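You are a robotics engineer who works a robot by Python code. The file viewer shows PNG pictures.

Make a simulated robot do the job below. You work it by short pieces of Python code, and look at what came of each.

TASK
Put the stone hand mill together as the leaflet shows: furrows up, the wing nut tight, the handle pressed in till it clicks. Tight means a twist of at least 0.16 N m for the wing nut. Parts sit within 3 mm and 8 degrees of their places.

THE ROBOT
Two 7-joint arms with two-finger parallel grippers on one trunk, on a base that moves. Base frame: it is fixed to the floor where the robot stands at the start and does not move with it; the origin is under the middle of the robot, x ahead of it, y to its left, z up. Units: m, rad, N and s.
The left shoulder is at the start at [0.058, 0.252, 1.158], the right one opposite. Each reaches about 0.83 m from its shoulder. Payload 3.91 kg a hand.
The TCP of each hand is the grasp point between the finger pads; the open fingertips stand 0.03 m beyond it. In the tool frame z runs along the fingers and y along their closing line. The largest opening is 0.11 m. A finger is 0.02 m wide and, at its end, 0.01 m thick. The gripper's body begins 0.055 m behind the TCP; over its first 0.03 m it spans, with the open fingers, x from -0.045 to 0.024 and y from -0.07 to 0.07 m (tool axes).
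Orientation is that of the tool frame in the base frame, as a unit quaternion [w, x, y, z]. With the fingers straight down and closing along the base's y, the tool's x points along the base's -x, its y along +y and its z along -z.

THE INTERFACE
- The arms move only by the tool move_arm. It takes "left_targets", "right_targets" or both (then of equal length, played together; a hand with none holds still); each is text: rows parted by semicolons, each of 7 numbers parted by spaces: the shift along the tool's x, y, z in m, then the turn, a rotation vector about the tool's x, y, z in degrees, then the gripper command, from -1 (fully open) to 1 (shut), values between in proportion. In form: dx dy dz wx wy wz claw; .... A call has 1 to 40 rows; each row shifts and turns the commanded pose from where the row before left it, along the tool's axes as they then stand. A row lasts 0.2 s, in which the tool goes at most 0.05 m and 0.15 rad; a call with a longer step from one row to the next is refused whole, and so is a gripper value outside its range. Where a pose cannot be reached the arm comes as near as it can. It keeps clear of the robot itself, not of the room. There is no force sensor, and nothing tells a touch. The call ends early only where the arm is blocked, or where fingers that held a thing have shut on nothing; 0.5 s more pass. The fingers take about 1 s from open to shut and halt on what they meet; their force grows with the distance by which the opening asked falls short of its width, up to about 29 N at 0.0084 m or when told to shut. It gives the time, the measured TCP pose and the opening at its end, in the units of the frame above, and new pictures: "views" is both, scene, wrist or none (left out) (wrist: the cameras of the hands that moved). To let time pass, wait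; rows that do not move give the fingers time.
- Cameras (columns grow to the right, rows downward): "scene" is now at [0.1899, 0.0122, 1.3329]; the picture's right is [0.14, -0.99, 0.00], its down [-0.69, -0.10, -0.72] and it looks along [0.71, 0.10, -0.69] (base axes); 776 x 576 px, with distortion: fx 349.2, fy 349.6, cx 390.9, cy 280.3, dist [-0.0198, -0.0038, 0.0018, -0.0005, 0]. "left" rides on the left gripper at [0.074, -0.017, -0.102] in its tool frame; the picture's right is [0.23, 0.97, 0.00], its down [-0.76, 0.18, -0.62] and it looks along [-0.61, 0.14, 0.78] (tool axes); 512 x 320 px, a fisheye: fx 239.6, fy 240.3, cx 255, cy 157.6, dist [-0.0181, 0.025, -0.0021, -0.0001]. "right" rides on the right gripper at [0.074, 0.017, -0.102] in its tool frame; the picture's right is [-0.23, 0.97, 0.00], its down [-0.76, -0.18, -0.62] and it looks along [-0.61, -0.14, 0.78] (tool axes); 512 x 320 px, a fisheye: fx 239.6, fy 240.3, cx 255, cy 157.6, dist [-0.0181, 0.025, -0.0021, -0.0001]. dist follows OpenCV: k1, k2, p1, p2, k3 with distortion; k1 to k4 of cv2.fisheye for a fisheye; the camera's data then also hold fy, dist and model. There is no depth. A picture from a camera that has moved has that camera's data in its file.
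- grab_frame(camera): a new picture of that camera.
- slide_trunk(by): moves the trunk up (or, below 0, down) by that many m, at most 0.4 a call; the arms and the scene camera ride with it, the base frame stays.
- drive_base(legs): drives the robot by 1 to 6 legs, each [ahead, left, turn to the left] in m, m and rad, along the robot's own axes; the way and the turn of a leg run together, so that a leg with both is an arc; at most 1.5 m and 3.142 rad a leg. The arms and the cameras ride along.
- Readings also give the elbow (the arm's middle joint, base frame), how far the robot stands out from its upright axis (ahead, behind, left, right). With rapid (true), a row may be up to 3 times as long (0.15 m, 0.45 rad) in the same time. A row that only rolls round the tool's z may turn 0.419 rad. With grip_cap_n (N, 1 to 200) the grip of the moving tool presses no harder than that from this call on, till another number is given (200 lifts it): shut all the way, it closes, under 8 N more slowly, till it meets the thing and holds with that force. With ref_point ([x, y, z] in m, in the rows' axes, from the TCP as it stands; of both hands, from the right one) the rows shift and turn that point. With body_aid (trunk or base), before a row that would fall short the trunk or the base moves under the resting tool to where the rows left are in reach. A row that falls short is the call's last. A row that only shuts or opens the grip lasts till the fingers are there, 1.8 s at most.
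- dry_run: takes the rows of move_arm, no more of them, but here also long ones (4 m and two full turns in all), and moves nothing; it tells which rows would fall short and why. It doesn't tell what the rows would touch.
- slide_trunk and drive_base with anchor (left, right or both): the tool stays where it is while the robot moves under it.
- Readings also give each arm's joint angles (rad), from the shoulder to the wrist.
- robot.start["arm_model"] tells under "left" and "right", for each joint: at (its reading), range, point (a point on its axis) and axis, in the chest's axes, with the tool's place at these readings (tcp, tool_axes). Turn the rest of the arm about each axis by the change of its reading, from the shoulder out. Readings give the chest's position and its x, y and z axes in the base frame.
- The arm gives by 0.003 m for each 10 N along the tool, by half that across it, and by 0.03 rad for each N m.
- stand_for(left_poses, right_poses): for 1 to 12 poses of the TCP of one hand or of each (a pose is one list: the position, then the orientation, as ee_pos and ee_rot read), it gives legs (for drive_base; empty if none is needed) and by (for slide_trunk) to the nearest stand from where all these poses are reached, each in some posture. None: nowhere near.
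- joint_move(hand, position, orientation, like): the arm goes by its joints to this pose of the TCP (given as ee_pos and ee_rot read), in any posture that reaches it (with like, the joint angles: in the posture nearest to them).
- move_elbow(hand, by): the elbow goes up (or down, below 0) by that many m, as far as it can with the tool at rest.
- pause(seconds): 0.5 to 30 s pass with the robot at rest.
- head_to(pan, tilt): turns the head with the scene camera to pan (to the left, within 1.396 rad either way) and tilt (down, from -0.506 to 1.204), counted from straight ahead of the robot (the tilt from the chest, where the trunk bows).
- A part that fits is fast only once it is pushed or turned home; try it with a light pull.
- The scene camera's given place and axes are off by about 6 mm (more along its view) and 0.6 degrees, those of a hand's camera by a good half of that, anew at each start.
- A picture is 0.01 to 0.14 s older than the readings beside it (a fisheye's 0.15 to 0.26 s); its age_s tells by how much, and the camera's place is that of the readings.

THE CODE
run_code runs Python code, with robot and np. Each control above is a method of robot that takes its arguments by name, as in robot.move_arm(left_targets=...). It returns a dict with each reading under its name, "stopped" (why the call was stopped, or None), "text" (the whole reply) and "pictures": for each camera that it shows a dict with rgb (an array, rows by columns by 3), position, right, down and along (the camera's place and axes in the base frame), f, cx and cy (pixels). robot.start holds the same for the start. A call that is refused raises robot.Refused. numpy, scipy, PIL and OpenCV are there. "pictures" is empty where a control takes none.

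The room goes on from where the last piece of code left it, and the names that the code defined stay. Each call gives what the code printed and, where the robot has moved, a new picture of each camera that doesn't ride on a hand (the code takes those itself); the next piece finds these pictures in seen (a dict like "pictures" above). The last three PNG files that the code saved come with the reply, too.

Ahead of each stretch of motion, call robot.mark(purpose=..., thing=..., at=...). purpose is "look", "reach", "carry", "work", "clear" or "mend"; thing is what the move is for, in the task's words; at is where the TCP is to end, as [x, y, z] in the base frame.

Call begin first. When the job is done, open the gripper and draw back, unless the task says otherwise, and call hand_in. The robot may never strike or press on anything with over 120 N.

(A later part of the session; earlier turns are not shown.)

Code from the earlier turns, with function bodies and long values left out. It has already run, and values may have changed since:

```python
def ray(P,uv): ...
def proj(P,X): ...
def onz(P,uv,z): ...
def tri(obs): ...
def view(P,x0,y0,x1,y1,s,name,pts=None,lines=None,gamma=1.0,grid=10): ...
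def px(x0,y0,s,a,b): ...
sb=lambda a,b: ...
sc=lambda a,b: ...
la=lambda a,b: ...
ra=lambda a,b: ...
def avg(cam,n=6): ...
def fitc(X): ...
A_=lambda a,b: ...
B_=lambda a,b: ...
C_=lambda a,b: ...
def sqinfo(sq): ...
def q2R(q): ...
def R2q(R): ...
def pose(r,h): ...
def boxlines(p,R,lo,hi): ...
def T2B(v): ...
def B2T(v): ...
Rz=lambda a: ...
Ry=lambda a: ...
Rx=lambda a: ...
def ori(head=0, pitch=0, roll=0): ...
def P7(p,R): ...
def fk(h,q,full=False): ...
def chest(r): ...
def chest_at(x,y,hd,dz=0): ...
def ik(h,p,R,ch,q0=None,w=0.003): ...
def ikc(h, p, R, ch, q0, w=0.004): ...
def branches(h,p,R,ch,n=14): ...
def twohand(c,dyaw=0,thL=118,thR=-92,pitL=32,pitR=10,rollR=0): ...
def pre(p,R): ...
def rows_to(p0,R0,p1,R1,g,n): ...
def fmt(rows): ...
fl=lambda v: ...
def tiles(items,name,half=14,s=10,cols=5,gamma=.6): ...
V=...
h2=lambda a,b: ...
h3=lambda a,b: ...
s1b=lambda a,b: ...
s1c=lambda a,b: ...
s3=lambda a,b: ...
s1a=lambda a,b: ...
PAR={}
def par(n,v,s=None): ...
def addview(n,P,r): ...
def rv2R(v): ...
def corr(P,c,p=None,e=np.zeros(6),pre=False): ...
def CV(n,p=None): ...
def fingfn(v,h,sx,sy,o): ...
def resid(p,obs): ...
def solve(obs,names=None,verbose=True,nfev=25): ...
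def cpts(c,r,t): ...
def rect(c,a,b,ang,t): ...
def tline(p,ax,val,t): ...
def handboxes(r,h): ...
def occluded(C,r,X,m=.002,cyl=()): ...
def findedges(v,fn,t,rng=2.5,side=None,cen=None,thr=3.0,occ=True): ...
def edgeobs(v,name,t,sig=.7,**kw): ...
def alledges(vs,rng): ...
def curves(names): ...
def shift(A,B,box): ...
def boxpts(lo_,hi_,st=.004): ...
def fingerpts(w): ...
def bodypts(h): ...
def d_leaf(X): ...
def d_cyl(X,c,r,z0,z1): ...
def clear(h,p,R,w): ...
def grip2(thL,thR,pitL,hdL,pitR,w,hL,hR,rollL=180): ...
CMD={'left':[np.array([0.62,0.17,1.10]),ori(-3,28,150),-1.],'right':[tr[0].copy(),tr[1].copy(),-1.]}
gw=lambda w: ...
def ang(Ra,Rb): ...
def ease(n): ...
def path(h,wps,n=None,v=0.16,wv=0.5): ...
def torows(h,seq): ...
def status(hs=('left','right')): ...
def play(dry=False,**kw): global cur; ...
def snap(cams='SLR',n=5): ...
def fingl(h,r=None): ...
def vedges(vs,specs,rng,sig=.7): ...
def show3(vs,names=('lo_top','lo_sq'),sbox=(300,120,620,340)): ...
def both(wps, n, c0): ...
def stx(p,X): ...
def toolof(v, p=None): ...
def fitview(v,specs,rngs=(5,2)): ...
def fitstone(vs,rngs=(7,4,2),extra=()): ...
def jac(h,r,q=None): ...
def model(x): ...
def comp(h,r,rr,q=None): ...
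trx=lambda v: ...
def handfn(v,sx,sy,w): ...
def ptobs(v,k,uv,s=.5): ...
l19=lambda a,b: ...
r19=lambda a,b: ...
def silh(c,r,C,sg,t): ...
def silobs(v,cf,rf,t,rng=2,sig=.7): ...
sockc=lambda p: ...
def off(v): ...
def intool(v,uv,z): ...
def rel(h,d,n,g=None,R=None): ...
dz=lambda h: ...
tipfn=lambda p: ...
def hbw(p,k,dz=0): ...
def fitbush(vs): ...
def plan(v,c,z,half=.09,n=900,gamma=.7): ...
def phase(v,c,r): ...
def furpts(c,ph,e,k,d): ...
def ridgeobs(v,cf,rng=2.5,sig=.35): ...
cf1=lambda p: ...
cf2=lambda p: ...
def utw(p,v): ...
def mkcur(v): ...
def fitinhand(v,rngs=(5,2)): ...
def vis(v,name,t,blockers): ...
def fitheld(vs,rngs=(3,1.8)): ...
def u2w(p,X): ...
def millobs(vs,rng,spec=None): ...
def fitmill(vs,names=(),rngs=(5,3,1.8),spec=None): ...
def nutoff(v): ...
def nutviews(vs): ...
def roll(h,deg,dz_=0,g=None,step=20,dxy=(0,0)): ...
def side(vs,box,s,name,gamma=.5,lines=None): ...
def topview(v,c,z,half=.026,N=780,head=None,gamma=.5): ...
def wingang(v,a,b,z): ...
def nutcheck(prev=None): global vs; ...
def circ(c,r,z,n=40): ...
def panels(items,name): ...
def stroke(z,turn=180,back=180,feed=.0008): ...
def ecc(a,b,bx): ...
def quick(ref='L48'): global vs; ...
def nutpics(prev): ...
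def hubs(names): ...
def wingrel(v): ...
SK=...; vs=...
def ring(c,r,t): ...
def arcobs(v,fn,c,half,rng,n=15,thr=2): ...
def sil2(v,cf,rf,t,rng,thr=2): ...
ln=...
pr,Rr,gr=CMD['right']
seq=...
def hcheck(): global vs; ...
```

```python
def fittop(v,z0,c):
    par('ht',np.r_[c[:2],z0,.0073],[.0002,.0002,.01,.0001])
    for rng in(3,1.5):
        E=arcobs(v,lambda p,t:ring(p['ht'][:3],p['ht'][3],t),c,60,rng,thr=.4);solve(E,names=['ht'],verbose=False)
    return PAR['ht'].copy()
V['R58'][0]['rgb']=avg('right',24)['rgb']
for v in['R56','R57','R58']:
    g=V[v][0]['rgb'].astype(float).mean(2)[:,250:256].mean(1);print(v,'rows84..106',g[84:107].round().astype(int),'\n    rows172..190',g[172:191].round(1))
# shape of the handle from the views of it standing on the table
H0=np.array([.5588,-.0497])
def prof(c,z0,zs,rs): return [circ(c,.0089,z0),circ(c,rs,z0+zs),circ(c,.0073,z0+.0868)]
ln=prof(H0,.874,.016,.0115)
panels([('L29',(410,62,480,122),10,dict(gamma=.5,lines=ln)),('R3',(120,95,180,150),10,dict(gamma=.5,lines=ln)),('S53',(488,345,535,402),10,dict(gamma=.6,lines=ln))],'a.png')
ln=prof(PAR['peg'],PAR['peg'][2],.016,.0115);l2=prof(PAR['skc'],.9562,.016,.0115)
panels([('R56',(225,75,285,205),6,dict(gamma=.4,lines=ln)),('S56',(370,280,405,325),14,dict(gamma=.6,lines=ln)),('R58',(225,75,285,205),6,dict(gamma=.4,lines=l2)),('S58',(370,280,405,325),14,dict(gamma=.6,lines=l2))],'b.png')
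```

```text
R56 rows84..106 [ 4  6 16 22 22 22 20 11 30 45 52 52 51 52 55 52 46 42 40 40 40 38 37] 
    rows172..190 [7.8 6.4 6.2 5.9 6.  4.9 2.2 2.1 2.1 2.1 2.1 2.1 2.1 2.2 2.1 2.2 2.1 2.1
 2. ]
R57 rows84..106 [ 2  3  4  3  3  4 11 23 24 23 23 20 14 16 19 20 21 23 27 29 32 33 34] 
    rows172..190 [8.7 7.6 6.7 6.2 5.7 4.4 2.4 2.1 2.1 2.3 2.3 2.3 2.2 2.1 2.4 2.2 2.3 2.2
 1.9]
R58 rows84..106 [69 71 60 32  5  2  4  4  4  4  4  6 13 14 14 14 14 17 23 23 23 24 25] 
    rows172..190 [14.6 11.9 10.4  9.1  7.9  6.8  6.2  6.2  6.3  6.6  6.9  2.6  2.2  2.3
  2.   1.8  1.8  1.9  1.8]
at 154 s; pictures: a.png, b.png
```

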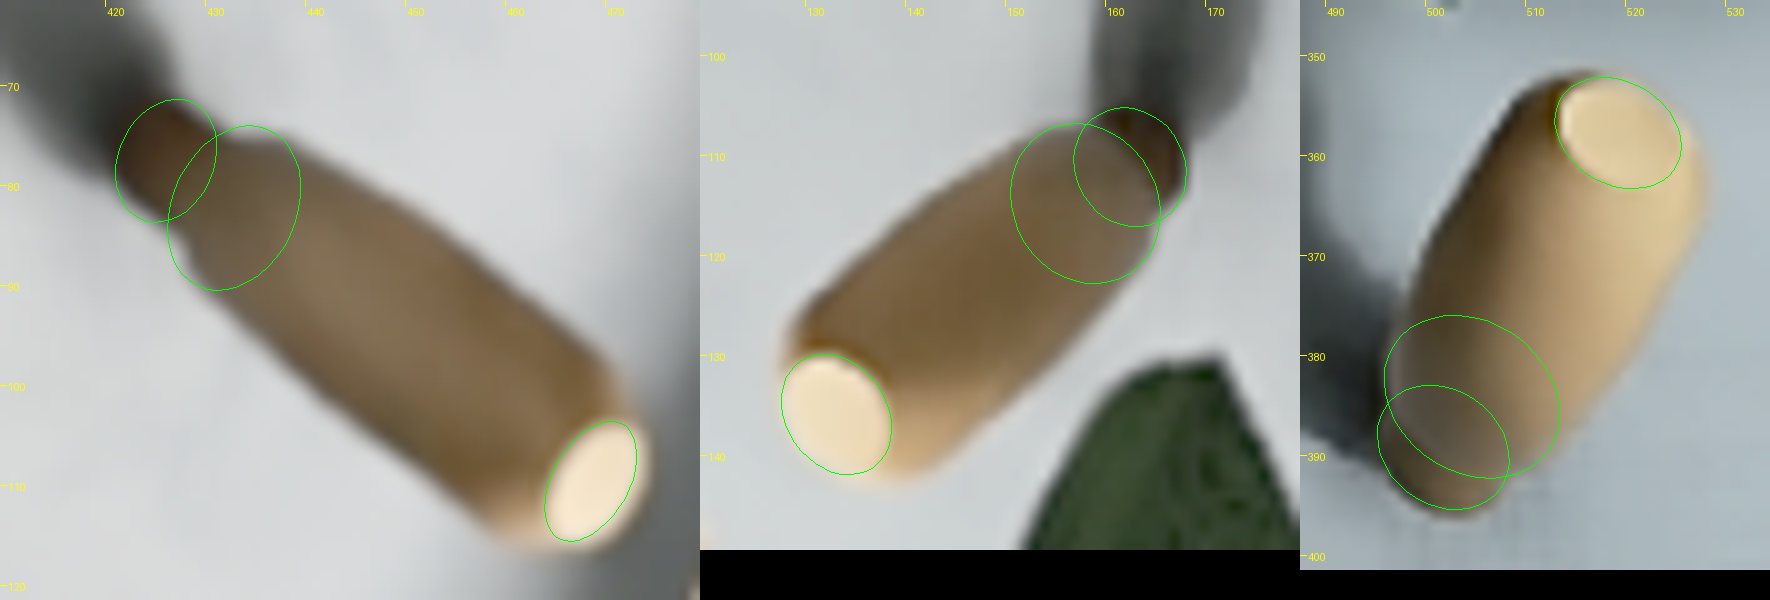

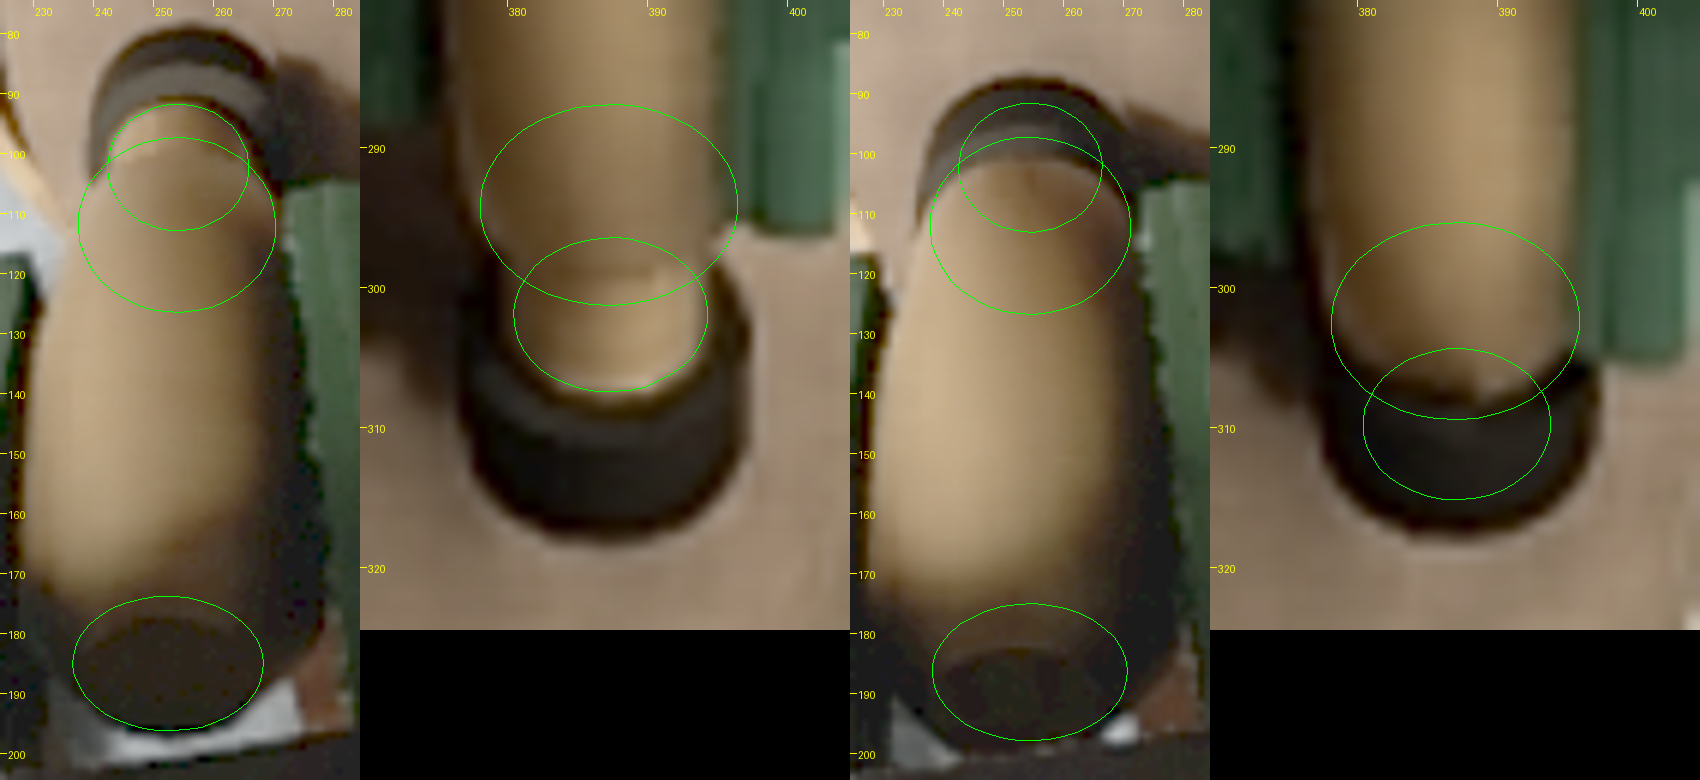

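```python
play(right=rel('right',[-.0005,.0005,-.005],2),views='none')
hcheck()
def hrows(v):
    g=V[v][0]['rgb'].astype(float).mean(2)[:,250:256].mean(1);print(v,'rows84..110',g[84:111].round().astype(int),'\n    rows176..196',g[176:197].round(1))
V[vs[2]][0]['rgb']=avg('right',24)['rgb'];hrows('R58');hrows(vs[2])
panels([('R58',(225,75,285,205),6,dict(gamma=.4,lines=l2)),('S58',(370,280,405,325),14,dict(gamma=.6,lines=l2)),(vs[2],(225,75,285,205),6,dict(gamma=.4,lines=l2)),(vs[0],(370,280,405,325),14,dict(gamma=.6,lines=l2))],'b.png')
```

```text
t 154.9 stopped None chest [0.1774, 0.0254, 1.167]
  right [0.5977 0.1184 1.0101] meas-cmd mm [ 1.2 -1.9  9.1] rot deg [ 0.33 -0.25  0.1 ] w 0.0267 q [2.129, 0.058, -1.606, 1.482, -1.443, 1.548, -1.496] elb [ 0.57 -0.11  1.2 ]
['S59', 'L59', 'R59']
[ 0.5988  0.1758  0.9563 -0.0467] -2.68
R59 tool [0.5969 0.1188 1.0105] off mm [ 0.4 -1.4  9.5] [ 0.26 -0.24  0.09]
handle top in hand cam, shift px [nan nan nan]
R58 rows84..110 [69 71 60 32  5  2  4  4  4  4  4  6 13 14 14 14 14 17 23 23 23 24 25 26
 29 30 31] 
    rows176..196 [7.9 6.8 6.2 6.2 6.3 6.6 6.9 2.6 2.2 2.3 2.  1.8 1.8 1.9 1.8 1.7 1.7 1.8
 1.9 1.6 1.4]
R59 rows84..110 [74 73 73 72 64 41  7  2  3  4  3  3  4  4  8 12 14 14 13 14 19 22 24 24
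 26 26 27] 
    rows176..196 [8.8 6.8 6.7 5.9 5.7 5.1 4.4 4.1 3.4 3.2 3.2 3.3 3.2 2.4 1.3 1.2 1.2 1.1
 1.1 1.  1. ]
at 155 s; pictures: scene, a.png, b.png
```

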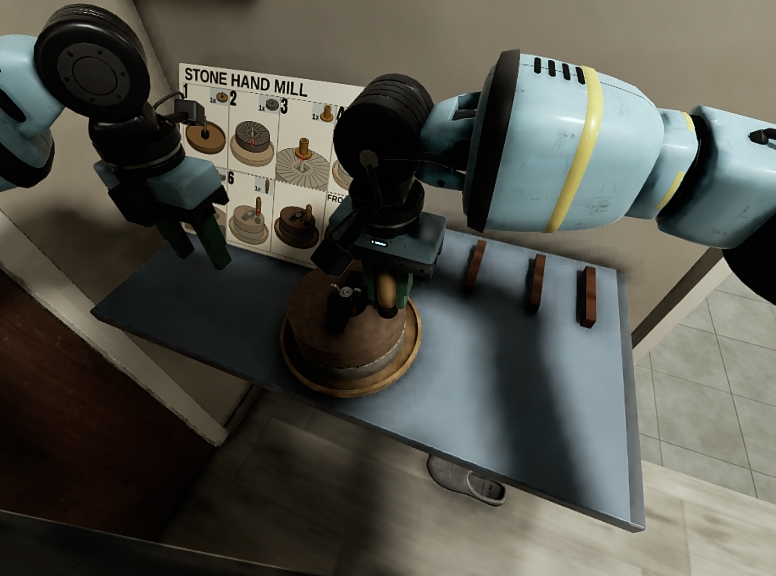

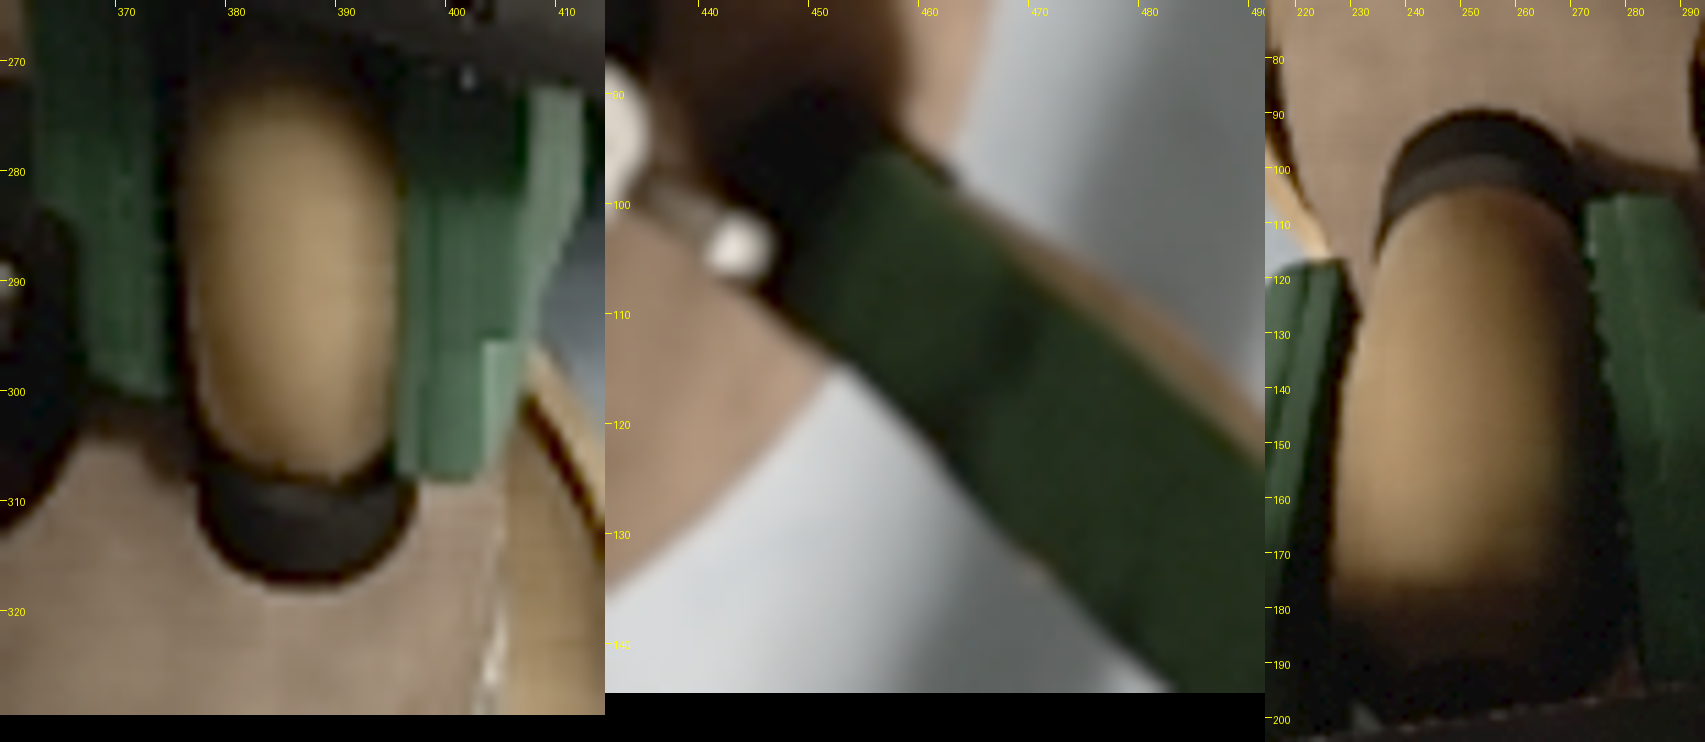

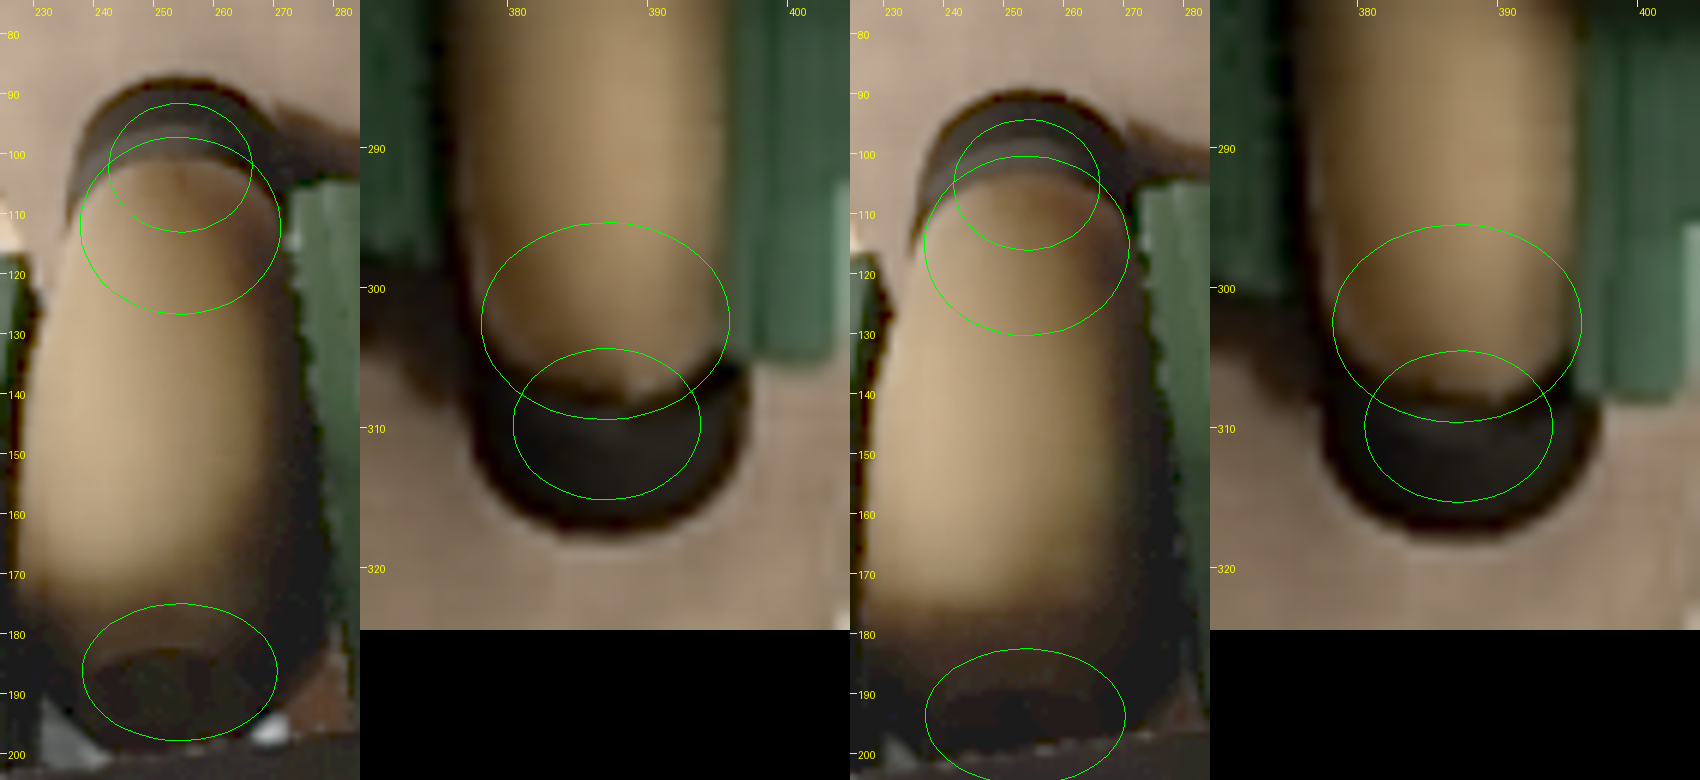

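```python
robot.mark(purpose='work',thing='handle',at=[.5966,.1196,1.015])
play(right=rel('right',[0,-.0005,.015],4),views='none')
hcheck()
V[vs[2]][0]['rgb']=avg('right',24)['rgb'];hrows('R59');hrows(vs[2])
panels([('R59',(225,75,285,205),6,dict(gamma=.4,lines=l2)),('S59',(370,280,405,325),14,dict(gamma=.6,lines=l2)),(vs[2],(225,75,285,205),6,dict(gamma=.4,lines=l2)),(vs[0],(370,280,405,325),14,dict(gamma=.6,lines=l2))],'b.png')
```

```text
t 156.7 stopped None chest [0.1787, 0.0243, 1.1672]
  right [0.5953 0.1193 1.0157] meas-cmd mm [-1.2 -0.5 -0.3] rot deg [ 0.11 -0.12  0.1 ] w 0.0263 q [2.14, 0.052, -1.599, 1.48, -1.433, 1.562, -1.492] elb [ 0.57 -0.11  1.2 ]
['S60', 'L60', 'R60']
[ 0.599   0.1758  0.9561 -0.0509] -2.92
R60 tool [0.5957 0.12   1.0154] off mm [-0.8  0.2 -0.6] [ 0.07 -0.06  0.2 ]
handle top in hand cam, shift px [nan nan nan]
R59 rows84..110 [74 73 73 72 64 41  7  2  3  4  3  3  4  4  8 12 14 14 13 14 19 22 24 24
 26 26 27] 
    rows176..196 [8.8 6.8 6.7 5.9 5.7 5.1 4.4 4.1 3.4 3.2 3.2 3.3 3.2 2.4 1.3 1.2 1.2 1.1
 1.1 1.  1. ]
R60 rows84..110 [70 71 72 73 54 13  1  3  3  3  3  3  3 10 16 18 18 17 18 30 34 30 26 26
 26 28 29] 
    rows176..196 [9.  8.1 7.4 6.9 6.7 5.8 5.  4.7 4.6 4.4 4.1 3.8 3.9 3.7 2.8 1.5 1.1 1.
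 1.  1.  1. ]
at 157 s; pictures: scene, a.png, b.png
```

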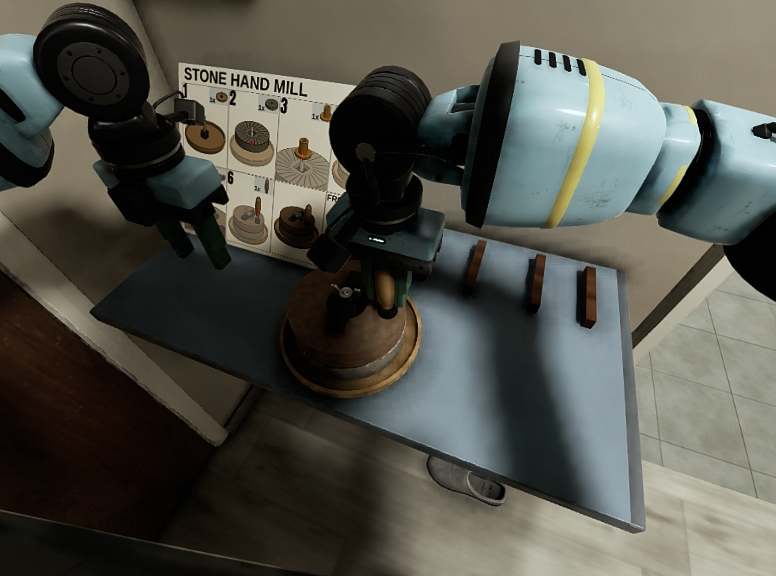

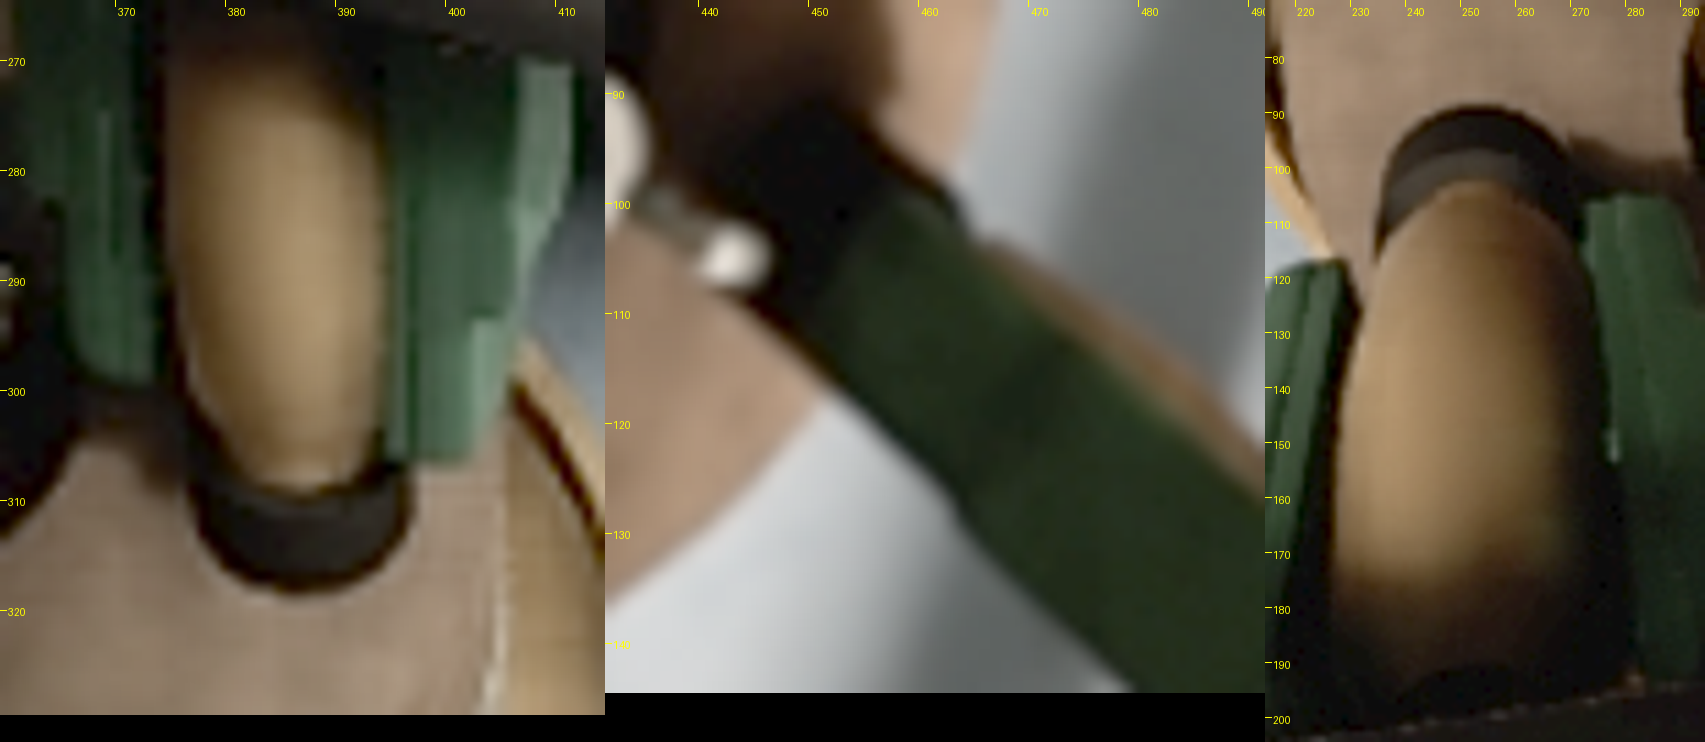

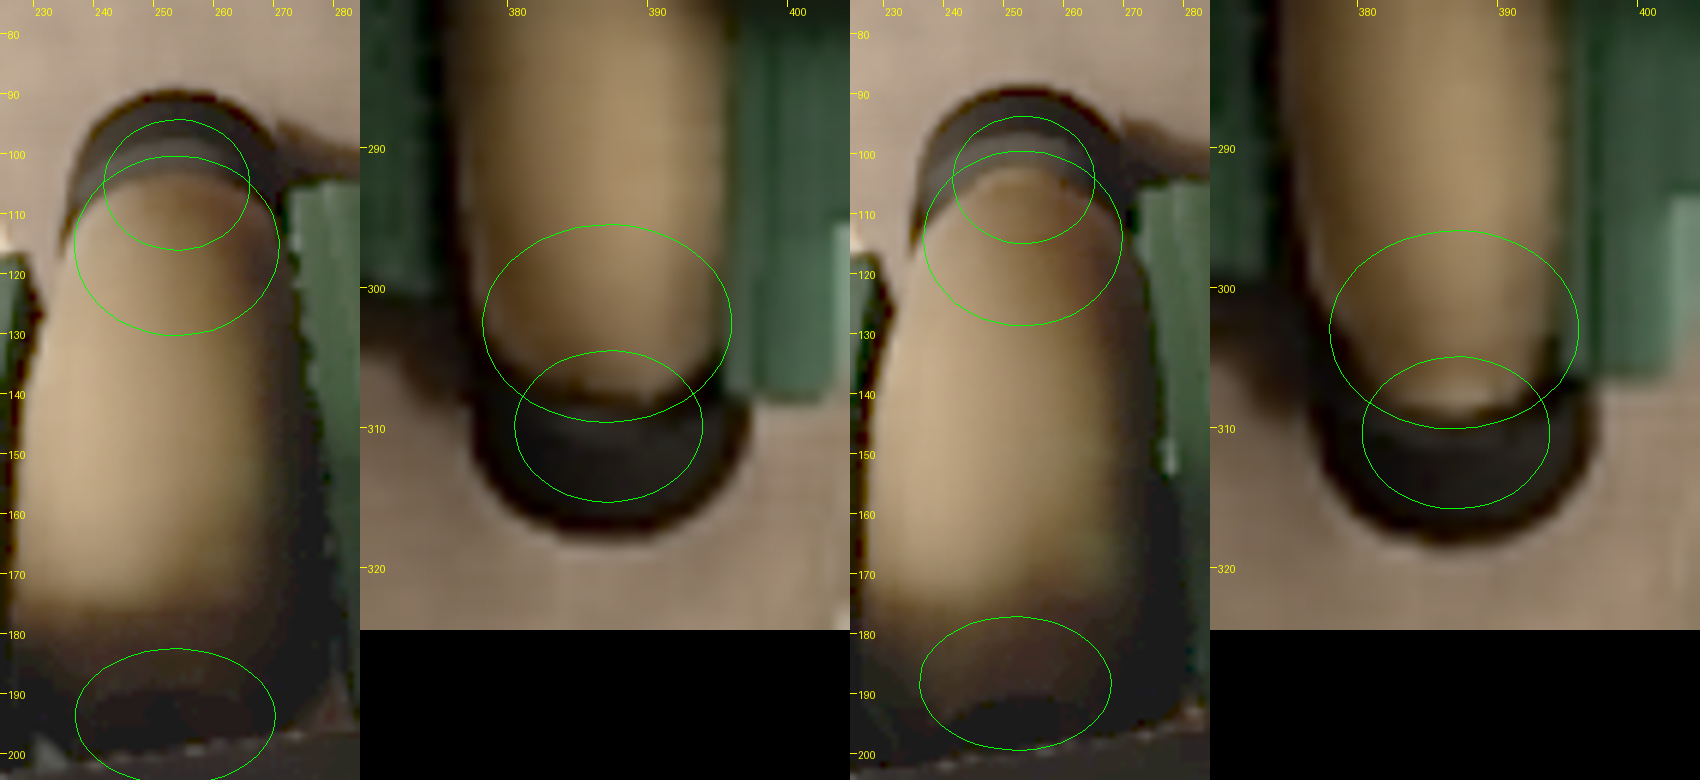

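```python
robot.mark(purpose='work',thing='handle',at=[.5966,.1196,1.03])
play(right=rel('right',[.0005,0,.014],3),views='none')
vs=snap('SLR',8);fitmill(vs,['u2']);print(PAR['u2'],np.degrees(PAR['u2'][3]).round(2));off(vs[2])
SK=u2w(PAR,np.array([0,-PAR['sock'][0],PAR['sock'][1]]))
par('skc',np.r_[SK[:2],.0133],[.003,.003,.001]);par('peg',np.r_[SK[:2],.977,.0089],[.003,.003,.003,.0002])
for rng in(2.5,1.5,1.5):
    E=[]
    for v in vs:
        E+=arcobs(v,lambda p,t:ring([*p['skc'][:2],p['u2'][2]],p['skc'][2],t),SK,80,rng)
        E+=sil2(v,lambda p:p['skc'][:2],lambda p:p['skc'][2],np.linspace(.958,.970,6),rng)
        E+=arcobs(v,lambda p,t:ring(p['peg'][:3],p['peg'][3],t),SK,80,rng)
        if v[0]!='R': E+=sil2(v,lambda p:p['peg'][:2],lambda p:p['peg'][3],np.linspace(.978,.984,6),rng)
    solve(E,names=['skc','peg'],verbose=False)
print(PAR['skc'],PAR['peg'],'peg-socket mm',((PAR['peg'][:2]-PAR['skc'][:2])*1e3).round(2))
ln=[circ(PAR['peg'],PAR['peg'][3],PAR['peg'][2]),circ(PAR['skc'],PAR['skc'][2],PAR['u2'][2]),circ(PAR['skc'],PAR['skc'][2],SK[2])]
panels([(vs[0],(370,285,405,325),16,dict(gamma=.5,lines=ln)),(vs[1],(435,85,475,130),14,dict(gamma=.5,lines=ln)),(vs[2],(232,72,278,118),14,dict(gamma=.5,lines=ln))],'a.png')
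print('peg in tool',toolof(vs[2])[1].T@(PAR['peg'][:3]-toolof(vs[2])[0]));hrows(vs[2])
```

```text
t 157.7 stopped None chest [0.1785, 0.0243, 1.1672]
  right [0.5971 0.1197 1.0286] meas-cmd mm [ 0.1 -0.1 -1.4] rot deg [0.  0.  0.1] w 0.0263 q [2.157, 0.054, -1.581, 1.473, -1.415, 1.583, -1.499] elb [ 0.57 -0.11  1.21]
['S61', 'L61', 'R61']
[ 0.5989  0.1757  0.9563 -0.0468] -2.68
R61 tool [0.5956 0.1185 1.0284] off mm [-1.4 -1.3 -1.6] [0.12 0.04 0.29]
[0.5958 0.1188 0.0133] [0.5954 0.1177 0.976  0.0089] peg-socket mm [-0.44 -1.06]
peg in tool [ 0.     -0.0009  0.0524]
R61 rows84..110 [ 2  3  3  3  3  6 18 22 22 22 18  9  5 23 38 44 45 46 45 48 49 47 44 43
 42 41 40] 
    rows176..196 [8.1 7.2 6.3 6.3 5.6 5.4 4.6 4.1 4.  3.9 3.7 3.7 3.4 3.6 2.8 1.5 1.1 0.9
 1.1 0.9 1. ]
at 158 s; pictures: scene, a.png
```

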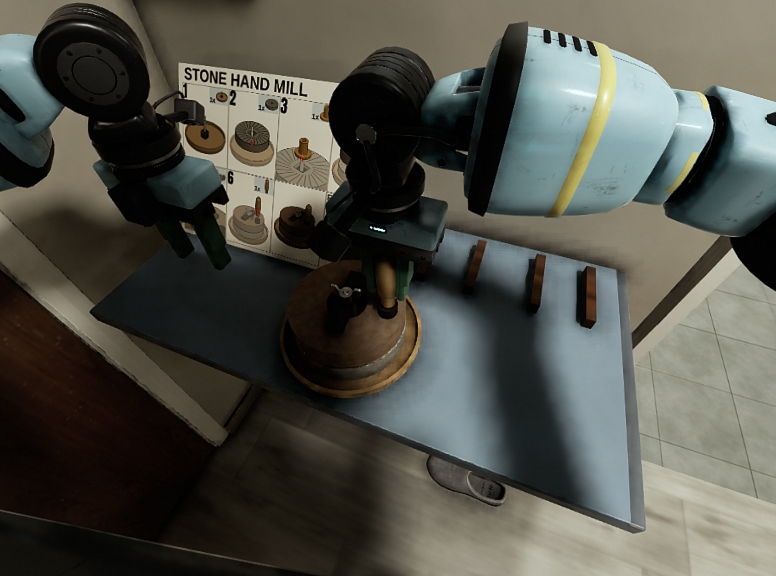

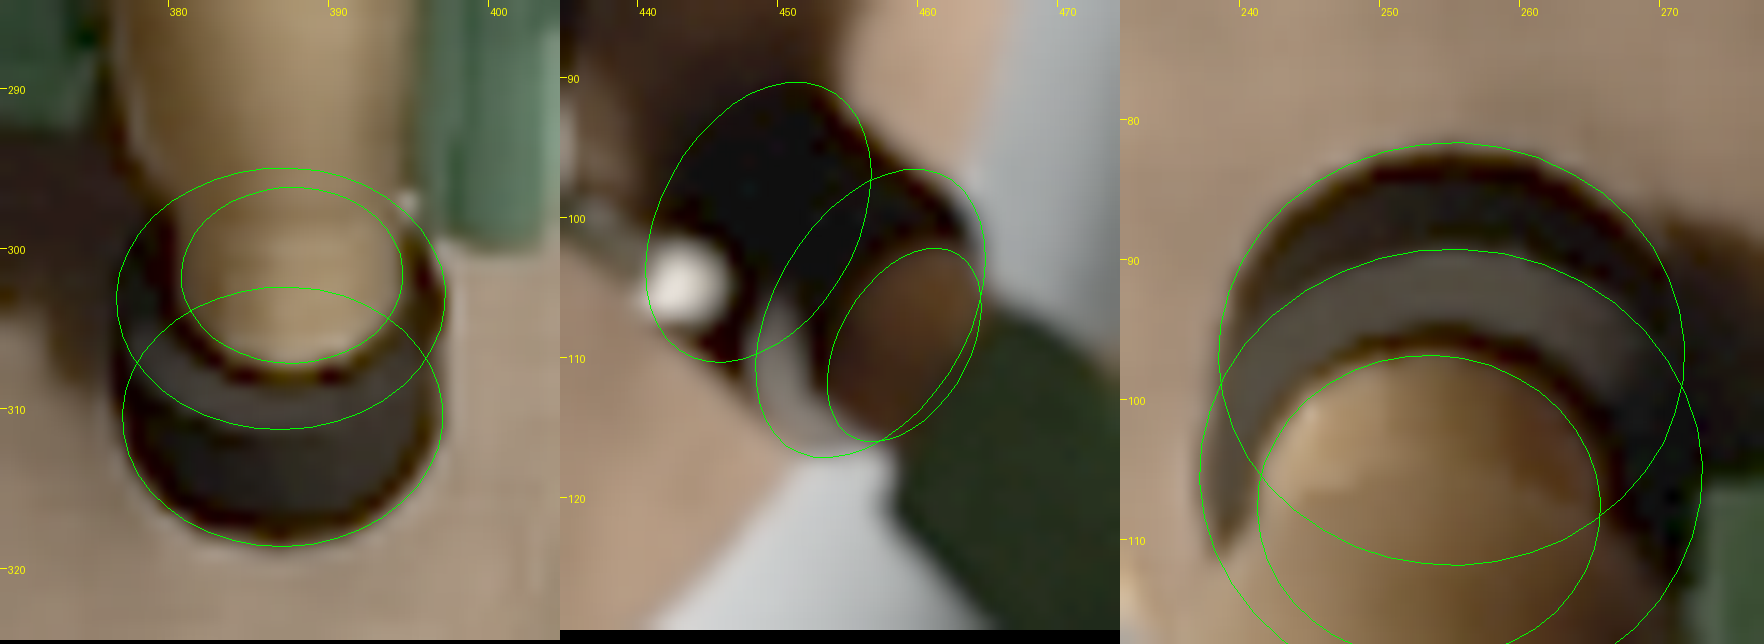

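```python
pr,Rr,gr=CMD['right'];d=np.array([.0001,.0006,0])
robot.mark(purpose='work',thing='handle',at=[.5966,.1196,1.0105])
play(right=[[pr+d+[0,0,z],Rr,1.] for z in(-.002,-.006,-.012,-.018,-.022)],views='none')
hcheck();hrows(vs[2])
zt=toolof(vs[2])[0][2];g=V[vs[2]][0]['rgb'].astype(float).mean(2)[:,250:256].mean(1)
if zt<1.013 and g[192:195].mean()<.6*g[184:188].mean():
    pr=CMD['right'][0];go=gw(.037);pt=np.array([pr[0],pr[1]-.0006,1.083])
    robot.mark(purpose='reach',thing='handle',at=list(pt))
    seq=[[pr,Rr,go]];CMD['right'][2]=go;seq+=path('right',[(pt,Rr,go)],n=5);CMD['right'][2]=1.
    if play(right=seq,dry=True): play(right=seq,views='none')
    vs=snap('SLR',8);fitmill(vs,['u2']);print(PAR['u2'],np.degrees(PAR['u2'][3]).round(2));off(vs[2])
    l2=prof(PAR['skc'],.9581,.018,.0108)
    panels([(vs[0],(360,225,415,330),8,dict(gamma=.55,lines=l2)),(vs[1],(425,82,512,185),8,dict(gamma=.55,lines=l2)),(vs[2],(215,50,295,160),7.5,dict(gamma=.55,lines=l2))],'b.png')
```

```text
t 159.0 stopped None chest [0.1784, 0.0251, 1.1664]
  right [0.5965 0.1203 1.0094] meas-cmd mm [-0.6 -0.1  1.4] rot deg [ 0.34 -0.02  0.22] w 0.0263 q [2.126, 0.054, -1.6, 1.477, -1.443, 1.555, -1.497] elb [ 0.57 -0.11  1.2 ]
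['S62', 'L62', 'R62']
[ 0.5985  0.1754  0.9565 -0.0511] -2.93
R62 tool [0.5962 0.1192 1.0105] off mm [-0.9 -1.2  2.5] [ 0.31 -0.05  0.21]
handle top in hand cam, shift px [nan nan nan]
R62 rows84..110 [71 70 70 69 69 61 26  6  2  3  3  3  3  3  2 10 15 15 15 14 12 16 23 23
 23 23 24] 
    rows176..196 [9.8 8.8 8.5 8.2 7.6 7.2 6.1 5.6 5.1 5.4 5.1 4.7 4.1 4.1 3.7 2.  0.9 1.1
 1.  1.  1.1]
dry: every row is in reach
t 160.9 stopped None chest [0.1788, 0.0248, 1.1659]
  right [0.5966 0.1183 1.0803] meas-cmd mm [-0.5 -1.5 -2.7] rot deg [-0.11  0.01  0.22] w 0.0367 q [2.229, 0.04, -1.517, 1.422, -1.356, 1.669, -1.52] elb [ 0.56 -0.11  1.23]
['S63', 'L63', 'R63']
[ 0.599   0.1756  0.9562 -0.0505] -2.89
R63 tool [0.5966 0.12   1.0807] off mm [-0.5  0.2 -2.3] [-0.19 -0.06  0.38]
at 161 s; pictures: scene, a.png, b.png
```

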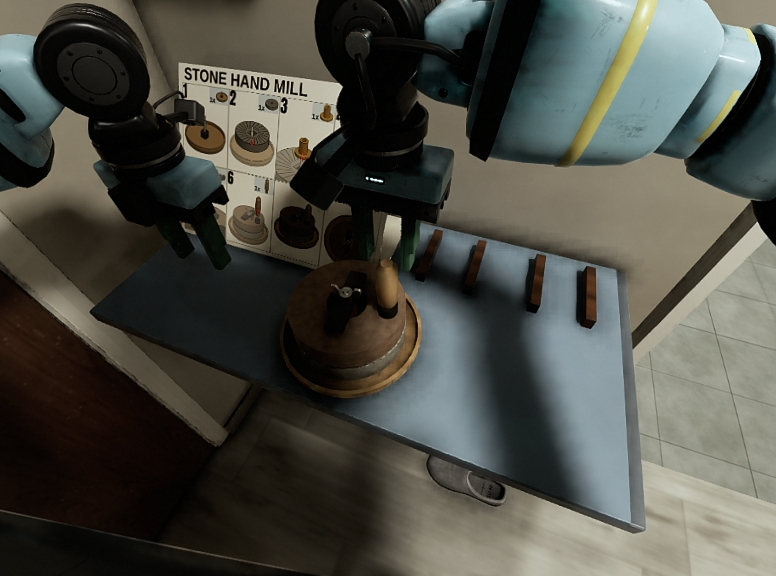

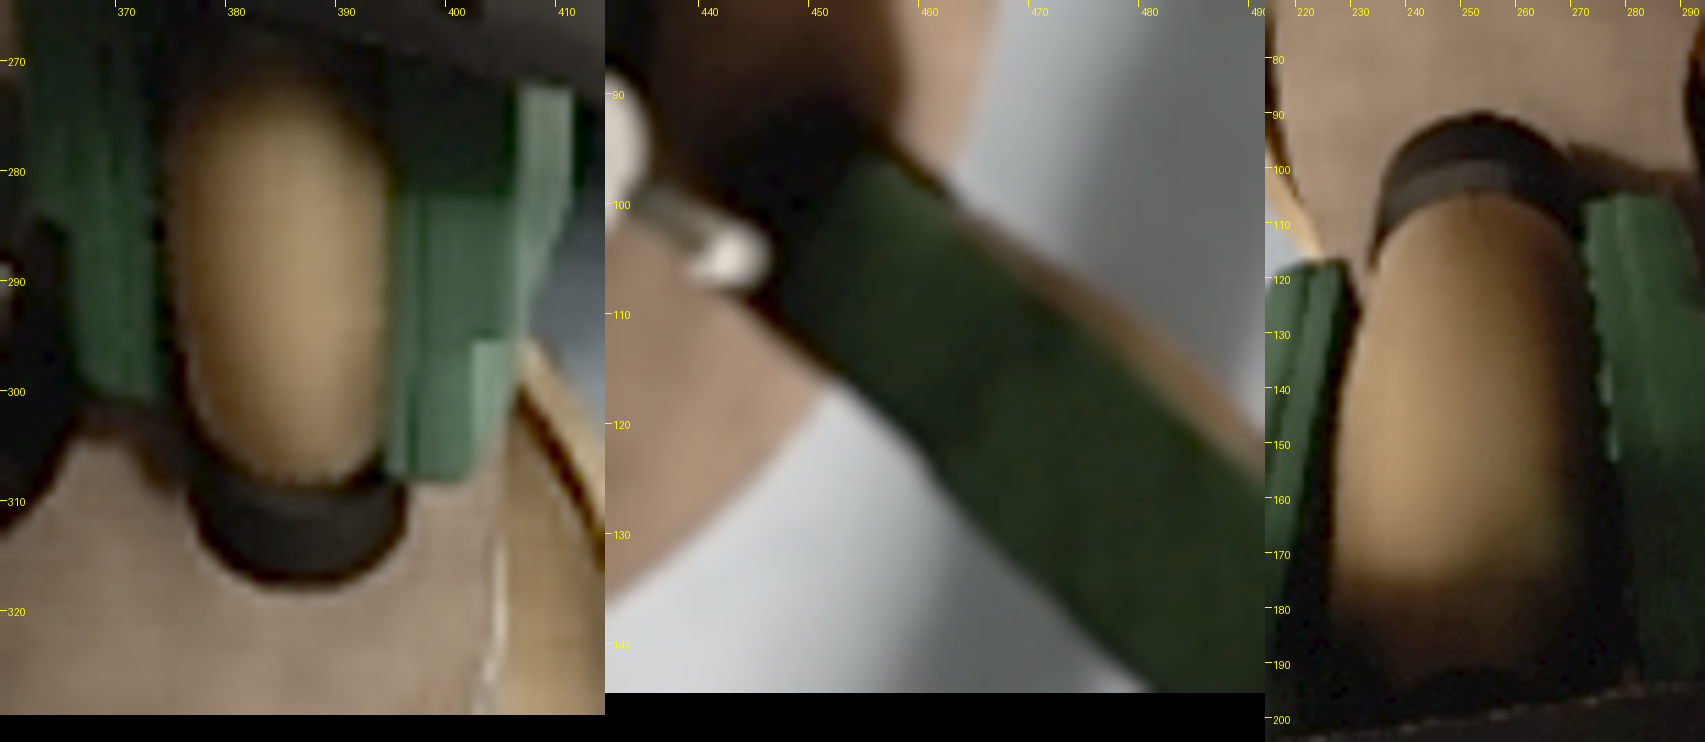

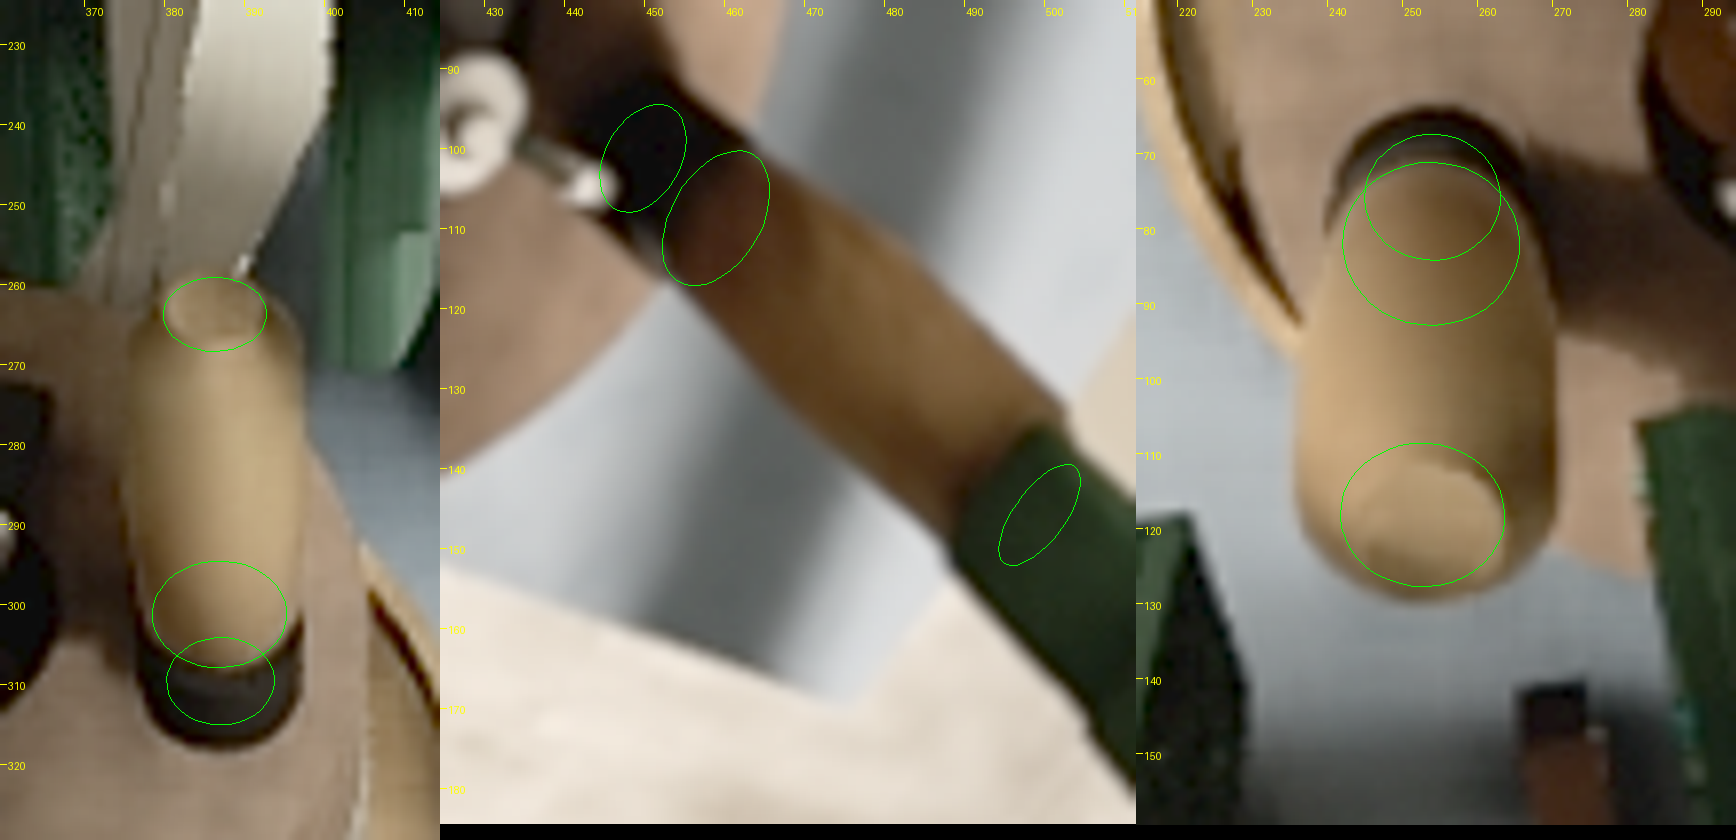

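```python
pr,Rr,gr=CMD['right']
robot.mark(purpose='work',thing='handle',at=[.596,.119,1.073])
seq=[[pr,Rr,1.]];CMD['right'][2]=1.;seq+=rel('right',[-.0012,0,-.026],7);CMD['right'][2]=gr
play(right=seq,views='none')
def topcheck(z0=.9581):
    global vs
    vs=snap('SLR',12);fitmill(vs,['u2']);print(PAR['u2'],np.degrees(PAR['u2'][3]).round(2));off(vs[2])
    l2=prof(PAR['skc'],z0,.018,.0108)
    panels([(vs[0],(360,225,415,330),8,dict(gamma=.55,lines=l2)),(vs[1],(425,82,512,185),8,dict(gamma=.55,lines=l2)),(vs[2],(215,50,295,160),7.5,dict(gamma=.55,lines=l2))],'b.png')
    panels([('L63',(436,86,480,130),18,dict(gamma=.4)),(vs[1],(436,86,480,130),18,dict(gamma=.4))],'a.png')
topcheck()
```

```text
t 163.2 stopped None chest [0.1762, 0.0221, 1.1673]
  right [0.5947 0.118  1.0749] meas-cmd mm [-1.2 -1.8 17.9] rot deg [ 0.53 -0.61 -0.02] w 0.0 q [2.215, 0.049, -1.517, 1.44, -1.374, 1.651, -1.51] elb [ 0.56 -0.11  1.23]
['S64', 'L64', 'R64']
[ 0.5986  0.1757  0.9566 -0.0548] -3.14
R64 tool [0.5949 0.1177 1.0763] off mm [-1.  -2.1 19.3] [ 0.52 -0.54 -0.02]
at 163 s; pictures: scene, b.png, a.png
```

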